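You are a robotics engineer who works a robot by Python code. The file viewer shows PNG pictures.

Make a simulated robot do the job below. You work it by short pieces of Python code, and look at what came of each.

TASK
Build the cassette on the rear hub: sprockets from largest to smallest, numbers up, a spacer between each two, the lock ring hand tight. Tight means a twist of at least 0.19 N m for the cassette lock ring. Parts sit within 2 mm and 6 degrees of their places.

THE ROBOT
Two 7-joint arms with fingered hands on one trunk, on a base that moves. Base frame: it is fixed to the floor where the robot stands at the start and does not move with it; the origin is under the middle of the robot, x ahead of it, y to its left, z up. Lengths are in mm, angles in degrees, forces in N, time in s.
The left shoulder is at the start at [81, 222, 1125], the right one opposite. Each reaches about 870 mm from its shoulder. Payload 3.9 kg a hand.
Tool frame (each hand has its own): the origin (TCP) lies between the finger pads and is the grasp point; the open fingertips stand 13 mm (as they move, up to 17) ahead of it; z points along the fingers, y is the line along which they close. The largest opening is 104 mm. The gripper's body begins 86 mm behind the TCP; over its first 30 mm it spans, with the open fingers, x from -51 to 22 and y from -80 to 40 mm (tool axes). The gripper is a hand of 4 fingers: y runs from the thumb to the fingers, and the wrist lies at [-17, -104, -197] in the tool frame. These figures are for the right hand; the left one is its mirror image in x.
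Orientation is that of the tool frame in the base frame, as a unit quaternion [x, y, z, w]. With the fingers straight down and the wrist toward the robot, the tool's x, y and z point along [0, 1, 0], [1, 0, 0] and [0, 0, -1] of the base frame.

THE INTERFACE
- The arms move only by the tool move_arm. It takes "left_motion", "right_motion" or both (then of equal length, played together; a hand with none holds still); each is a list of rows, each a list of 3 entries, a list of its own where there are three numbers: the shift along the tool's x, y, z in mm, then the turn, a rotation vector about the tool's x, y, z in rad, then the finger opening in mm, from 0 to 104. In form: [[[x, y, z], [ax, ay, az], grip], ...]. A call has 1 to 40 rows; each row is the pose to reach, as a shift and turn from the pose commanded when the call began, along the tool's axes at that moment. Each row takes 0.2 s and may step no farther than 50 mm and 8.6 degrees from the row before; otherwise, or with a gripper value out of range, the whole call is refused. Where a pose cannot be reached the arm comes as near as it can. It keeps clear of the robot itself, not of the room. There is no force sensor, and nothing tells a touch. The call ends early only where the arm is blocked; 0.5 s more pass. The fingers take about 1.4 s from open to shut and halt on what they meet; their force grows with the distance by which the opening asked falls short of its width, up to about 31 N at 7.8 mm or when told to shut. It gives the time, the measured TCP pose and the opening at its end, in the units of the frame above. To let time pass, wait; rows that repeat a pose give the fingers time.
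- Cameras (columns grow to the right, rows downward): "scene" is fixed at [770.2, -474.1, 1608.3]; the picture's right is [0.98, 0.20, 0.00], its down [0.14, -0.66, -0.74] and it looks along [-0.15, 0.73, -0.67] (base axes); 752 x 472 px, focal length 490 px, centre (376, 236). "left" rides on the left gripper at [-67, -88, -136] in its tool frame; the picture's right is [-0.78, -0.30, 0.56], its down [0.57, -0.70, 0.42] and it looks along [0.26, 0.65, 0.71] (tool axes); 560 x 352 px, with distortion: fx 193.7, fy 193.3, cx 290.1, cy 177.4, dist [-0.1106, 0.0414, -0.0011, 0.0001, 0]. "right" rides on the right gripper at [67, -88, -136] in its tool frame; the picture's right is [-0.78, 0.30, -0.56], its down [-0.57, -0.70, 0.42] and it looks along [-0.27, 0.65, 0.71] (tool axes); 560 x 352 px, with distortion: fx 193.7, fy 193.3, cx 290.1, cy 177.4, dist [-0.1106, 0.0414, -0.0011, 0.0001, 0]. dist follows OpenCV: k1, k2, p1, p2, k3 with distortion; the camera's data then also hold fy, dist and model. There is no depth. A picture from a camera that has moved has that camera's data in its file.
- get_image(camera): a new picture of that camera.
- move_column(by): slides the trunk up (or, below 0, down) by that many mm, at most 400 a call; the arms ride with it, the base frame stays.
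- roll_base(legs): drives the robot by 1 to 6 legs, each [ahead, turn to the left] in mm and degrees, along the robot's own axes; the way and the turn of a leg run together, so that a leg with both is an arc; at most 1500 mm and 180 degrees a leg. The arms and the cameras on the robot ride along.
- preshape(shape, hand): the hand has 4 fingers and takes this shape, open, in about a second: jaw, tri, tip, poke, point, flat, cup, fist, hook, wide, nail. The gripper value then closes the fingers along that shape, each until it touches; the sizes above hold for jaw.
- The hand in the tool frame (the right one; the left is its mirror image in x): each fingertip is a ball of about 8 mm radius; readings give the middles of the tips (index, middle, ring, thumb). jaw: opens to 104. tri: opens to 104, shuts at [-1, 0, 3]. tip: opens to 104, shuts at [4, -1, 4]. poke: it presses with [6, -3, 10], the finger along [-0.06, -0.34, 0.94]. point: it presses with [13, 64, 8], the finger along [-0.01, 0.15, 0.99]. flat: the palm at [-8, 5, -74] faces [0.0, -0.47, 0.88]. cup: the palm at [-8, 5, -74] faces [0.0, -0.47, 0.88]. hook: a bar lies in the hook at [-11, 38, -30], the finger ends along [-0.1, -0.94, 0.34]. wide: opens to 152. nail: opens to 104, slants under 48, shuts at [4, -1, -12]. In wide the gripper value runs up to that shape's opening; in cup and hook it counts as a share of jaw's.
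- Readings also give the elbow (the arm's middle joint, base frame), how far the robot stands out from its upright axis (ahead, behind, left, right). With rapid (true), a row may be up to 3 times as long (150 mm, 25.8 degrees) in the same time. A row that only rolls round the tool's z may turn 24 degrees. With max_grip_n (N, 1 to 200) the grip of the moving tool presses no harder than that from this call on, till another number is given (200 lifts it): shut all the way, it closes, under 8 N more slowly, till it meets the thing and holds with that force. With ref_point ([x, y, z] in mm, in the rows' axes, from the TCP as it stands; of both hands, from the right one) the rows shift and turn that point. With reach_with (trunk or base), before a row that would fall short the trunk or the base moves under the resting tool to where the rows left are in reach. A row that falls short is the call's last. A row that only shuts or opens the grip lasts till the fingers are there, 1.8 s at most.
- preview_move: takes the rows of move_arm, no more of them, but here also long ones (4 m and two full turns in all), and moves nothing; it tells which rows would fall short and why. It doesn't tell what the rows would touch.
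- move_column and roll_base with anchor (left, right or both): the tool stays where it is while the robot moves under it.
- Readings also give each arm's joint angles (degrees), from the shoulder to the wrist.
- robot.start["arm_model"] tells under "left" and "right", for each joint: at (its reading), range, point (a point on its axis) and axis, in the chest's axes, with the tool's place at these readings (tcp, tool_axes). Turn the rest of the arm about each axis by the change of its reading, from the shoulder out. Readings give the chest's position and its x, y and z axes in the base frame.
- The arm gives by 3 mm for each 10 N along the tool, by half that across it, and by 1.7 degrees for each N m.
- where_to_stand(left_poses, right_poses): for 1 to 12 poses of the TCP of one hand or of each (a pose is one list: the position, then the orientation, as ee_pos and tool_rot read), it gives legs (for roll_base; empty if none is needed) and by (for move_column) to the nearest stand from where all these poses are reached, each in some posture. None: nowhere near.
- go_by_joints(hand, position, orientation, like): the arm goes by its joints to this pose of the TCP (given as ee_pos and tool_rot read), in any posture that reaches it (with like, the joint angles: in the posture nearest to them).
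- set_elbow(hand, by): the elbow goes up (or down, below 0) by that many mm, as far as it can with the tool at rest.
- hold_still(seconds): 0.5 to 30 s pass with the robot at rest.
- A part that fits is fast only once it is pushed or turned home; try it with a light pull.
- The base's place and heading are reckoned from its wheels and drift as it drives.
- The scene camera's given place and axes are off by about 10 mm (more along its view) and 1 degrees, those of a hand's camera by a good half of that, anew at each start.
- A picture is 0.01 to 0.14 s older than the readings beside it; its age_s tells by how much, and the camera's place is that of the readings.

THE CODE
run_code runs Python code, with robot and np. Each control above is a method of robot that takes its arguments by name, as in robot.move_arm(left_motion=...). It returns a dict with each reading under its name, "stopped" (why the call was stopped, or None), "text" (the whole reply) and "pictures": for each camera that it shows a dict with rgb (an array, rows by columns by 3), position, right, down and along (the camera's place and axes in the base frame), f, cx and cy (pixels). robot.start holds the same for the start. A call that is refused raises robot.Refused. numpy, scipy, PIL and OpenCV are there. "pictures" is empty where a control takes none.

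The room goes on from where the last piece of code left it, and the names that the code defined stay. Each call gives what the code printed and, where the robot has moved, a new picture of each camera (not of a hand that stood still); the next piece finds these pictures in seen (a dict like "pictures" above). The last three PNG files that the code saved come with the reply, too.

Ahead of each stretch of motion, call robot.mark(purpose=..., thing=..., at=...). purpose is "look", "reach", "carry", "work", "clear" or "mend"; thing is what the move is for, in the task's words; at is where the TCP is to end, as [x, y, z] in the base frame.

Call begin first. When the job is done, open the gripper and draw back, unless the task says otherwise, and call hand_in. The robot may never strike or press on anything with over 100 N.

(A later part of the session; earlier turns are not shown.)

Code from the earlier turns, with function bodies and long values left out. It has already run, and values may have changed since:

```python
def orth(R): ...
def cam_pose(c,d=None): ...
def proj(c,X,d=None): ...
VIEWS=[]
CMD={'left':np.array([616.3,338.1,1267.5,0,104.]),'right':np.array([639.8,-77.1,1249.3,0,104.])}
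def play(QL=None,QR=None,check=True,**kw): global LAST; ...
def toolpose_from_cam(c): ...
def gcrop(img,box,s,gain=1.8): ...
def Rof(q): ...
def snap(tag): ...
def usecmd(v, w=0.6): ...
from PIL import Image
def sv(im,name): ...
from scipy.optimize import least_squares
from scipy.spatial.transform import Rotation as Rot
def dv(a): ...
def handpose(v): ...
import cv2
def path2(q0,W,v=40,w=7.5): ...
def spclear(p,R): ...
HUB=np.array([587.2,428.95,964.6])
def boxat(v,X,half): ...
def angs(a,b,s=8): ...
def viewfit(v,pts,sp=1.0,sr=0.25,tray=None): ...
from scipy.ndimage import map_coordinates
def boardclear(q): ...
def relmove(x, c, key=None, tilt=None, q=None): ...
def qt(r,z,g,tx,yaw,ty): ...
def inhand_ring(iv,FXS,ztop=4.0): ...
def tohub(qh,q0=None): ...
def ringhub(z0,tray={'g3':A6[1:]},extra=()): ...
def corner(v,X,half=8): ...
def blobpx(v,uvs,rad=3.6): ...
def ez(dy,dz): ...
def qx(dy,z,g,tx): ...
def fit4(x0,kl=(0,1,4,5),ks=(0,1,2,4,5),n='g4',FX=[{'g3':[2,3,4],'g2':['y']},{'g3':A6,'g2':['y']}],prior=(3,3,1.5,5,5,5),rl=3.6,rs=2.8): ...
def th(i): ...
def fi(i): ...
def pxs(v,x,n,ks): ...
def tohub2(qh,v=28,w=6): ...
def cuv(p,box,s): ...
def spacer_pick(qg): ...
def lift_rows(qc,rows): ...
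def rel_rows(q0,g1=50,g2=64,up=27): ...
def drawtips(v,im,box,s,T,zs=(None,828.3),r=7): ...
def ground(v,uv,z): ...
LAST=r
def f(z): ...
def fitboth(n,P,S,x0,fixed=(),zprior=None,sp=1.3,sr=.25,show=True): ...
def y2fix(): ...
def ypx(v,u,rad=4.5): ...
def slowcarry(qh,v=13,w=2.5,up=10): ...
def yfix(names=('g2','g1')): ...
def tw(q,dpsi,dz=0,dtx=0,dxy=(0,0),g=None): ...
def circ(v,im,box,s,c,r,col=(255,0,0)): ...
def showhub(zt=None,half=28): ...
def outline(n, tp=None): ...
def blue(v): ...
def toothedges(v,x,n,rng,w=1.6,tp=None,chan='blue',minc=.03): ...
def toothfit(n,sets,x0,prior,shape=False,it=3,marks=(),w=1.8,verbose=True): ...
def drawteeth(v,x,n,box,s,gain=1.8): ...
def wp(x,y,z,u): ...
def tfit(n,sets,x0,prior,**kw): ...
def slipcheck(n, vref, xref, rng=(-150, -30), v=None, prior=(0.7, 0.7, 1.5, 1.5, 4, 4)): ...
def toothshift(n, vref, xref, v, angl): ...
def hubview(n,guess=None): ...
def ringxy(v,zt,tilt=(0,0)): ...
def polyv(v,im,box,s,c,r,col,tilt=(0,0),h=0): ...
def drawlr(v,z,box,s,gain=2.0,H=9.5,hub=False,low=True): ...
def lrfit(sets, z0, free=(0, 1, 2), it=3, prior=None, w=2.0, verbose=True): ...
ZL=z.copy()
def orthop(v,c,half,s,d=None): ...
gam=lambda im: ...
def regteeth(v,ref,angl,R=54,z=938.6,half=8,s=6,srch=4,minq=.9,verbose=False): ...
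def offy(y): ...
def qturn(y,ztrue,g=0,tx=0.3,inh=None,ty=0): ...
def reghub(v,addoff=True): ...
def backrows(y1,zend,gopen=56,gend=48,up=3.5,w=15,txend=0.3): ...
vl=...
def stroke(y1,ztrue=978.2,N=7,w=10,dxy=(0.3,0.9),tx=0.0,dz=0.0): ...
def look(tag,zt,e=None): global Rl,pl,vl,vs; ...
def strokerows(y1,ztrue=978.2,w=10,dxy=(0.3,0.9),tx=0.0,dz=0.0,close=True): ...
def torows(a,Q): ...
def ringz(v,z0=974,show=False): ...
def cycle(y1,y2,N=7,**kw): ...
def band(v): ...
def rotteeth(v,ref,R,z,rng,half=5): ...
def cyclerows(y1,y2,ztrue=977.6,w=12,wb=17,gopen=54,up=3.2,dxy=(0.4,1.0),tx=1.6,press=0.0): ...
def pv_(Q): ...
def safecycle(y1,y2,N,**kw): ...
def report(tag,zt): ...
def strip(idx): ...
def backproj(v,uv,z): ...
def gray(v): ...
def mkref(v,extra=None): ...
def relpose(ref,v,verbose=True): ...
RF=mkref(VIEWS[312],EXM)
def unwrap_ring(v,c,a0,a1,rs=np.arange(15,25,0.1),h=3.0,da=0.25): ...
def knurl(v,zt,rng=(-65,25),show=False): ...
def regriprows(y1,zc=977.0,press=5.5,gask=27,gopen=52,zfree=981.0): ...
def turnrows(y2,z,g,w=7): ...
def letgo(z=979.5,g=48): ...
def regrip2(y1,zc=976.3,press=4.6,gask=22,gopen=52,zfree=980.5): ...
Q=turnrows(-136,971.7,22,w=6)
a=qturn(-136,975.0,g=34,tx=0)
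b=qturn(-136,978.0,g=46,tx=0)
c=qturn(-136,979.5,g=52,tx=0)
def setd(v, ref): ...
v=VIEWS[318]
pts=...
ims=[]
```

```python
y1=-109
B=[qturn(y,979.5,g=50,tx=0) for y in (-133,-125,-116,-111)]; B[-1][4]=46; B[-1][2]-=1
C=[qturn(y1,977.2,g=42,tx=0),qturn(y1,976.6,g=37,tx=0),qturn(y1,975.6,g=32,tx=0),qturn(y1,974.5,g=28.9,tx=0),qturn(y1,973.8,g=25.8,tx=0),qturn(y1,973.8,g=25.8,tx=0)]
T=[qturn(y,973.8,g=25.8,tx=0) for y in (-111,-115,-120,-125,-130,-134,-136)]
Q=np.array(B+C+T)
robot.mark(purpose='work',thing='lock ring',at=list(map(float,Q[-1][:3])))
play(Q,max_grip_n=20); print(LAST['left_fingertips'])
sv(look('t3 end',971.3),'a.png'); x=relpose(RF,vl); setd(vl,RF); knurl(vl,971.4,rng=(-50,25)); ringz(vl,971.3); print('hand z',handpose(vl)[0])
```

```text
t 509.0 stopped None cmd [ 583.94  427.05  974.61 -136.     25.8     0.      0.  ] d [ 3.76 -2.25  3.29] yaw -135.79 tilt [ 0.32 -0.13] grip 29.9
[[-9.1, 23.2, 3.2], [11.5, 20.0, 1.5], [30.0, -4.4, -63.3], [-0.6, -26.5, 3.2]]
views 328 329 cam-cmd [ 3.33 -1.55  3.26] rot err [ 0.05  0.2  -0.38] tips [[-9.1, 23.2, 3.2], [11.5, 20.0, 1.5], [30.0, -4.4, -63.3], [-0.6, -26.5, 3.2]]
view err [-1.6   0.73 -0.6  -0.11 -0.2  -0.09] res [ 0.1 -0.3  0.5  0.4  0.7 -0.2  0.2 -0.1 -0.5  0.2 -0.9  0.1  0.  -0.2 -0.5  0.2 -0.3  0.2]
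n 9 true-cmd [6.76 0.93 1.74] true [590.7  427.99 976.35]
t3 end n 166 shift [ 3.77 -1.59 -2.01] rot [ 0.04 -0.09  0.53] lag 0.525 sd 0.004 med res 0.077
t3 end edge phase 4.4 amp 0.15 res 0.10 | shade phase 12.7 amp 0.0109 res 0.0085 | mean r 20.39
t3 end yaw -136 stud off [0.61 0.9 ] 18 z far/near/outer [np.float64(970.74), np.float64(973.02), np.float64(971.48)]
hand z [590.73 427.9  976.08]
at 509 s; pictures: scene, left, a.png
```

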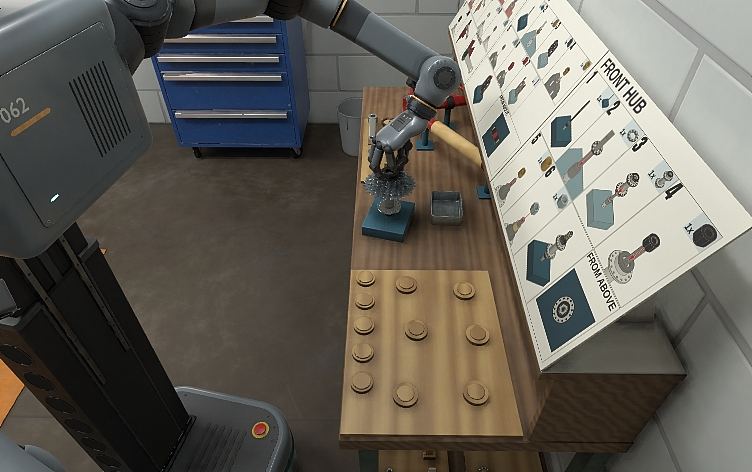

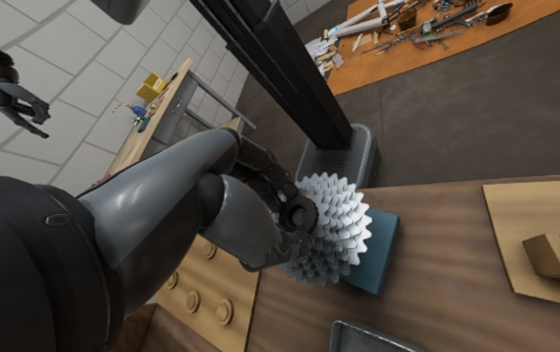

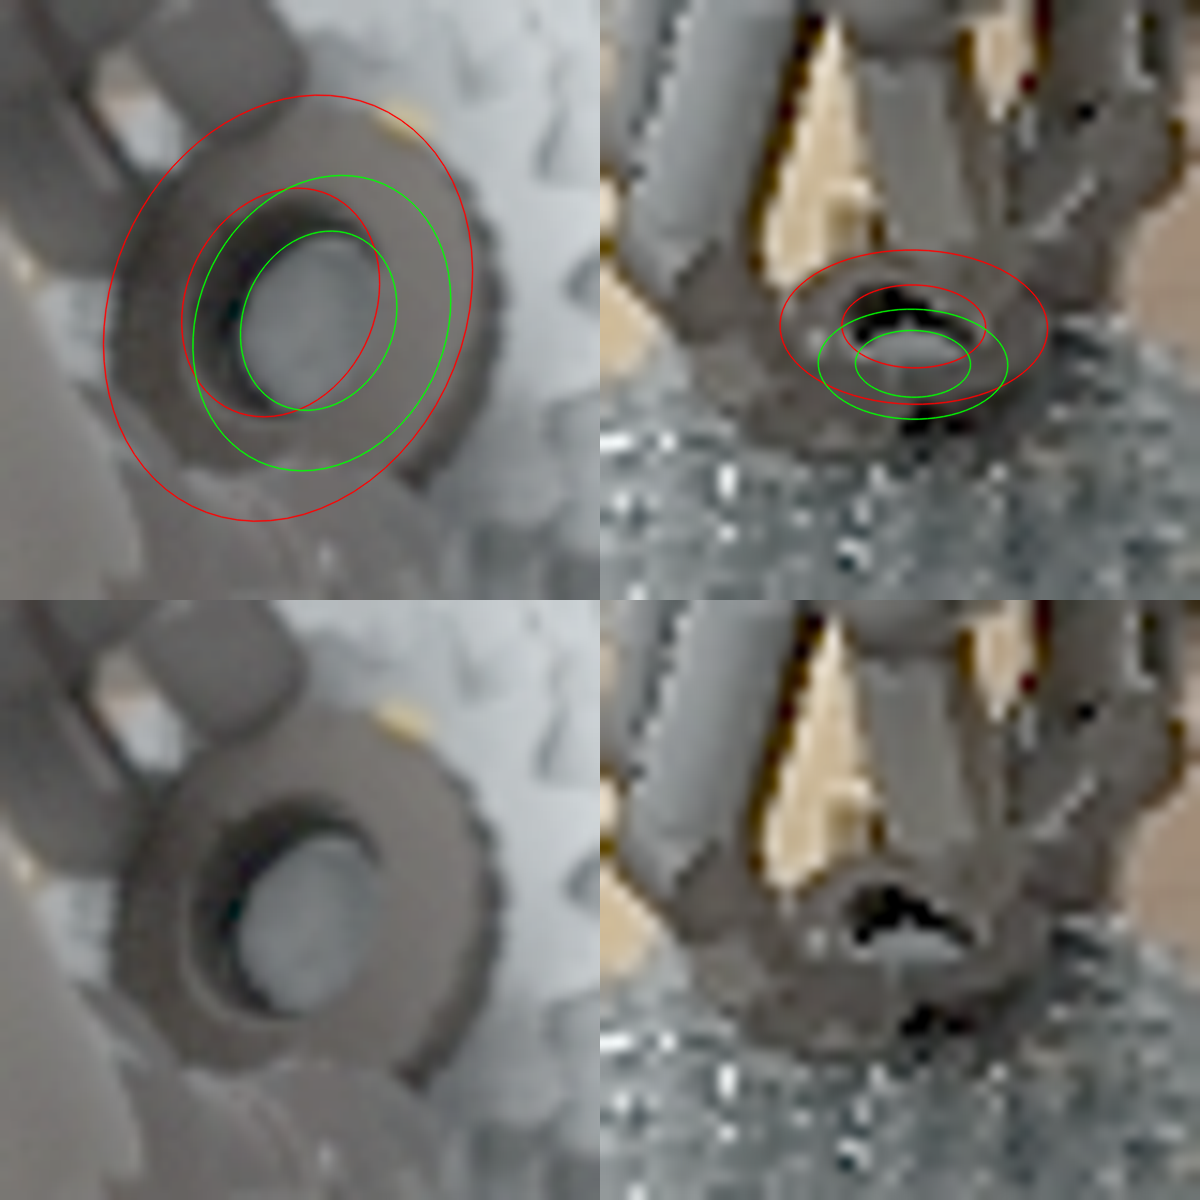

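```python
a=qturn(-136,976.0,g=35,tx=0); a[:2]+=[2.2,-1.2]
b=qturn(-136,979.0,g=48,tx=0); b[:2]+=[1.2,-0.6]
c=qturn(-135,986.0,g=60,tx=0)
qe=np.array([520,440,1110,-100,80,0,0.])
w1=c.copy(); w1[2]=1012; w1[3]=-131; w1[4]=70; w1[0]-=3
w2=(w1+qe)/2; w2[2]=1075; w2[0]+=8
Q=np.vstack([[a,b,c],path2(c,[w1,w2,qe],v=26,w=6)])
print(np.round(Q,1)); print([boardclear(q) for q in Q],[round(spclear(q[:3],Rof(q))) for q in Q])
robot.mark(purpose='clear',thing='lock ring',at=list(map(float,qe[:3])))
play(Q)
snap('final'); vl,vs=VIEWS[-2:]
bl=boxat(vl,HUB+[0,0,-15],50)
sv(np.hstack([np.array(gcrop(vl['c']['rgb'],bl,8,1.7)),np.array(gcrop(vs['c']['rgb'],(350,160,430,240),10,1.6))]),'a.png')
sv(Image.fromarray(vs['c']['rgb']).resize((1504,944),Image.BICUBIC),'b.png')
sv(Image.fromarray(robot.start['pictures']['scene']['rgb']).resize((1504,944),Image.BICUBIC),'c.png')
```

```text
[[ 586.1  425.9  976.8 -136.    35.     0.     0. ]
 [ 585.1  426.5  979.8 -136.    48.     0.     0. ]
 [ 584.   427.1  986.8 -135.    60.     0.     0. ]
 [ 582.9  427.1  997.7 -133.4   65.1    0.     0. ]
 [ 579.7  427.2 1018.7 -129.7   70.8    0.     0. ]
 [ 573.6  428.8 1041.4 -124.8   72.8    0.     0. ]
 [ 566.2  431.4 1060.7 -119.9   73.9    0.     0. ]
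 [ 557.6  433.7 1076.4 -115.    75.2    0.     0. ]
 [ 547.3  435.8 1089.7 -110.1   76.7    0.     0. ]
 [ 535.   437.8 1101.  -105.2   78.3    0.     0. ]
 [ 525.2  439.3 1107.4 -101.7   79.4    0.     0. ]
 [ 520.   440.  1110.  -100.    80.     0.     0. ]]
[125, 127, 133, 141, 158, 179, 198, 216, 234, 253, 266, 272] [182, 183, 185, 190, 200, 211, 219, 227, 233, 240, 244, 245]
t 511.9 stopped None cmd [ 520.  440. 1110. -100.   80.    0.    0.] d [ 0.7  0.4 -0.7] yaw -99.87 tilt [0.12 0.1 ] grip 80.1
views 330 331 cam-cmd [ 0.21 -0.18  0.64] rot err [ 0.07  0.13 -0.11] tips [[-11.6, 47.1, 4.0], [11.2, 47.0, 4.0], [29.8, -7.0, -53.6], [0.9, -48.5, 3.7]]
at 512 s; pictures: scene, left, a.png, b.png, c.png
```

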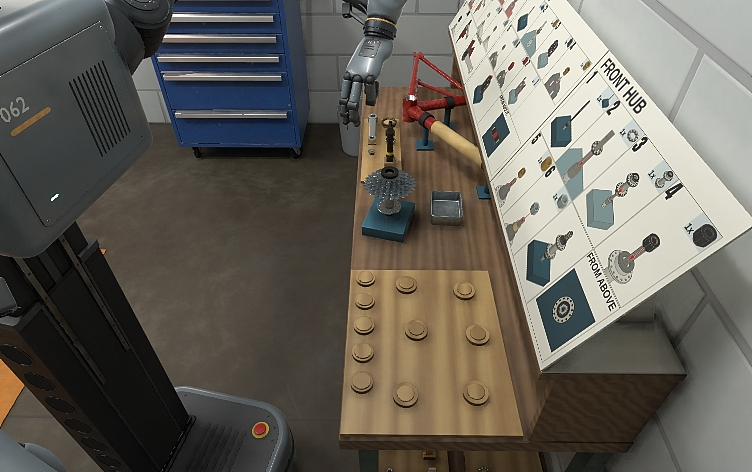

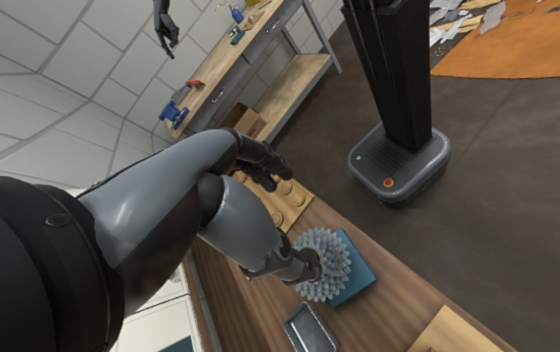

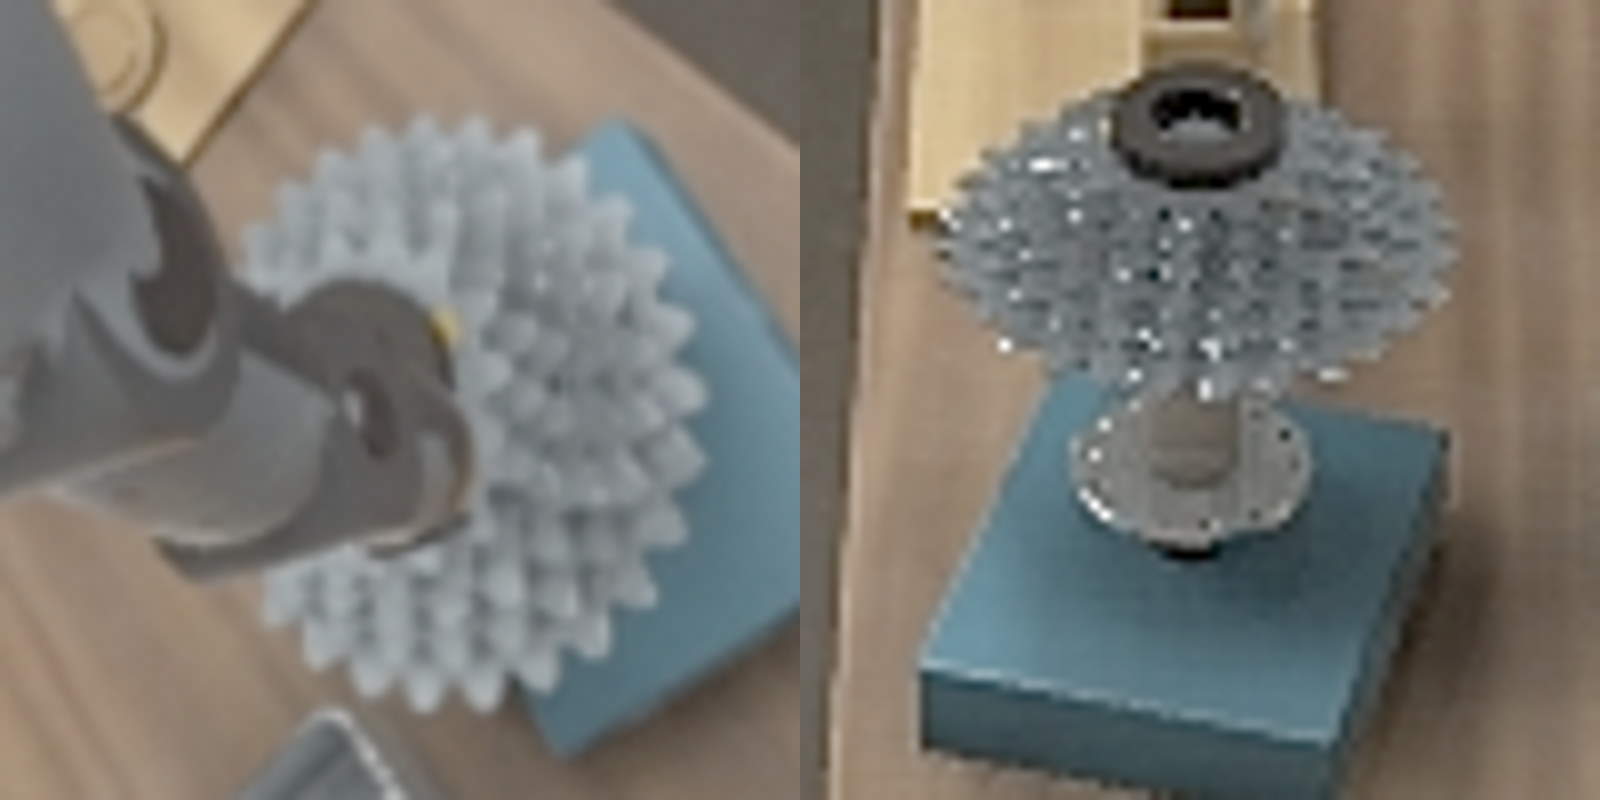

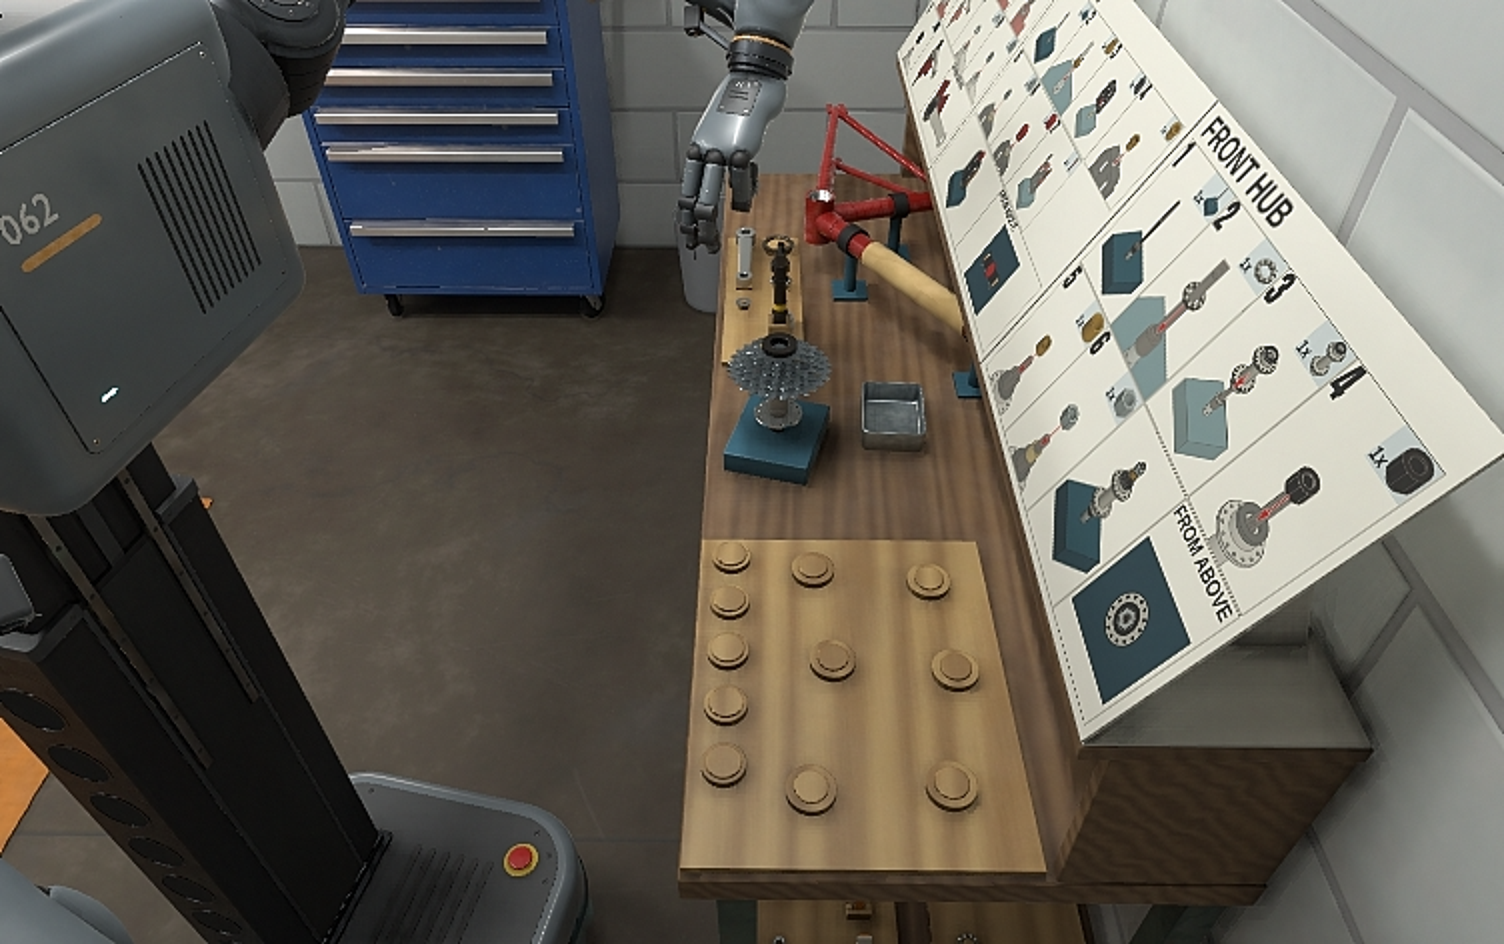

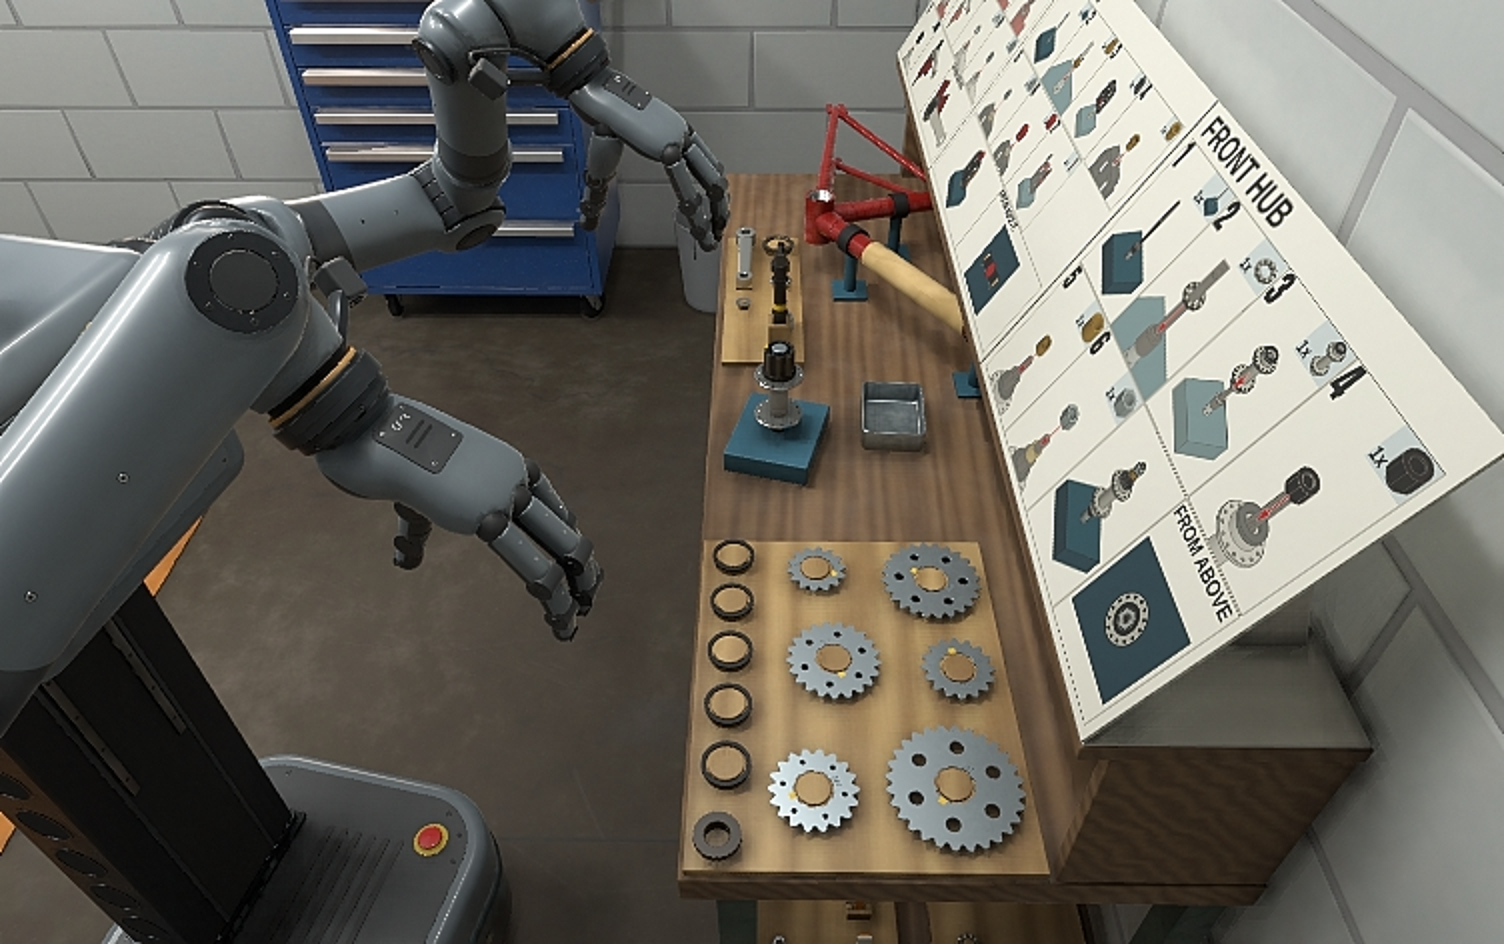

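```python
z0=ZL.copy(); z0[:3]=np.r_[HUB[:2],971.4]; z0[3:5]=0; z0[6]=6.5
z=lrfit([(vs,angs(0,359,8),'o',1,.004),(vs,angs(0,180,10),'t',-1,.004)],z0,free=(0,2,6),prior=np.array([2,2,2,2,2,.3,1,.3,.5]))
print('ring - hub',z[:3]-HUB)
im1=drawlr(vs,z,(373,158,405,190),26,2.0,H=11,low=True)
vl['e0']=vl['e0']+np.array([2,2,-.5]); pts=regteeth(vl,VIEWS[286],np.arange(60,270,11),srch=6,minq=.85); viewfit(vl,pts,sp=1.5,sr=.2)
for R,zz in ((54,938.6),(48,944),(42,949),(38,954),(34,959),(28,964)): print(zz,rotteeth(vl,VIEWS[286],R,zz,np.arange(80,250,12)))
ims=[]
for w in (VIEWS[286],vl):
    im=orthop(w,np.r_[HUB[:2],957],65,6.4); ims.append((255*(im/255.)**(1/1.3)).astype('u1'))
sv(np.hstack([im1]+[i[:832,:832] for i in ims])[:, :],'a.png')
```

```text
ring [586.89 428.95 971.75   0.     0.    19.68   6.25  10.58  10.9 ] sd [0.15 0.18 0.26] n [45, 19] rms px 0.24
ring - hub [-0.31  0.    7.15]
view err [ 0.65  1.47  2.09 -0.15  0.05 -0.06] res [ 0.9  1.   0.5  1.2  0.5  0.1 -0.3 -1.4 -1.1 -0.6 -0.6 -0.8 -0.3 -0.1 -1.   0.  -0.1 -0.3  1.1 -0.1  1.   0.8  0.3  0.5 -0.4  0.3]
938.6 (12, array([0.21, 0.06]), np.float64(0.24))
944 (4, array([-0.53, -0.06]), np.float64(0.07))
949 (3, array([-0.53, -0.64]), np.float64(-1.39))
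954 None
959 None
964 (3, array([-0.81,  1.37]), np.float64(1.36))
at 512 s; pictures: none, as the robot has not moved
```

```python
sv(cv2.resize(np.hstack([im1]+[i[:832,:832] for i in ims]),None,fx=0.7,fy=0.7,interpolation=cv2.INTER_AREA),'d.png')
```

```text
at 512 s; pictures: d.png
```

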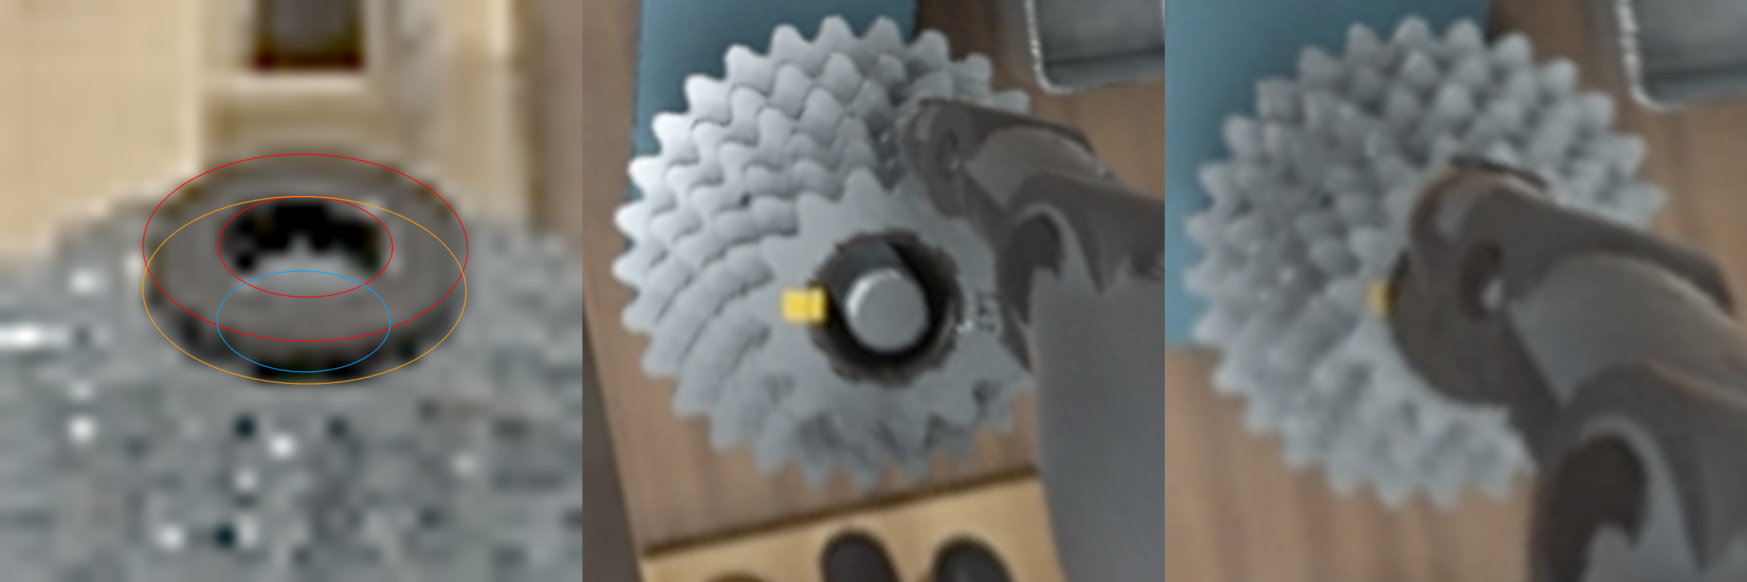

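Request:
hand_in()

```text
Handed in.
```

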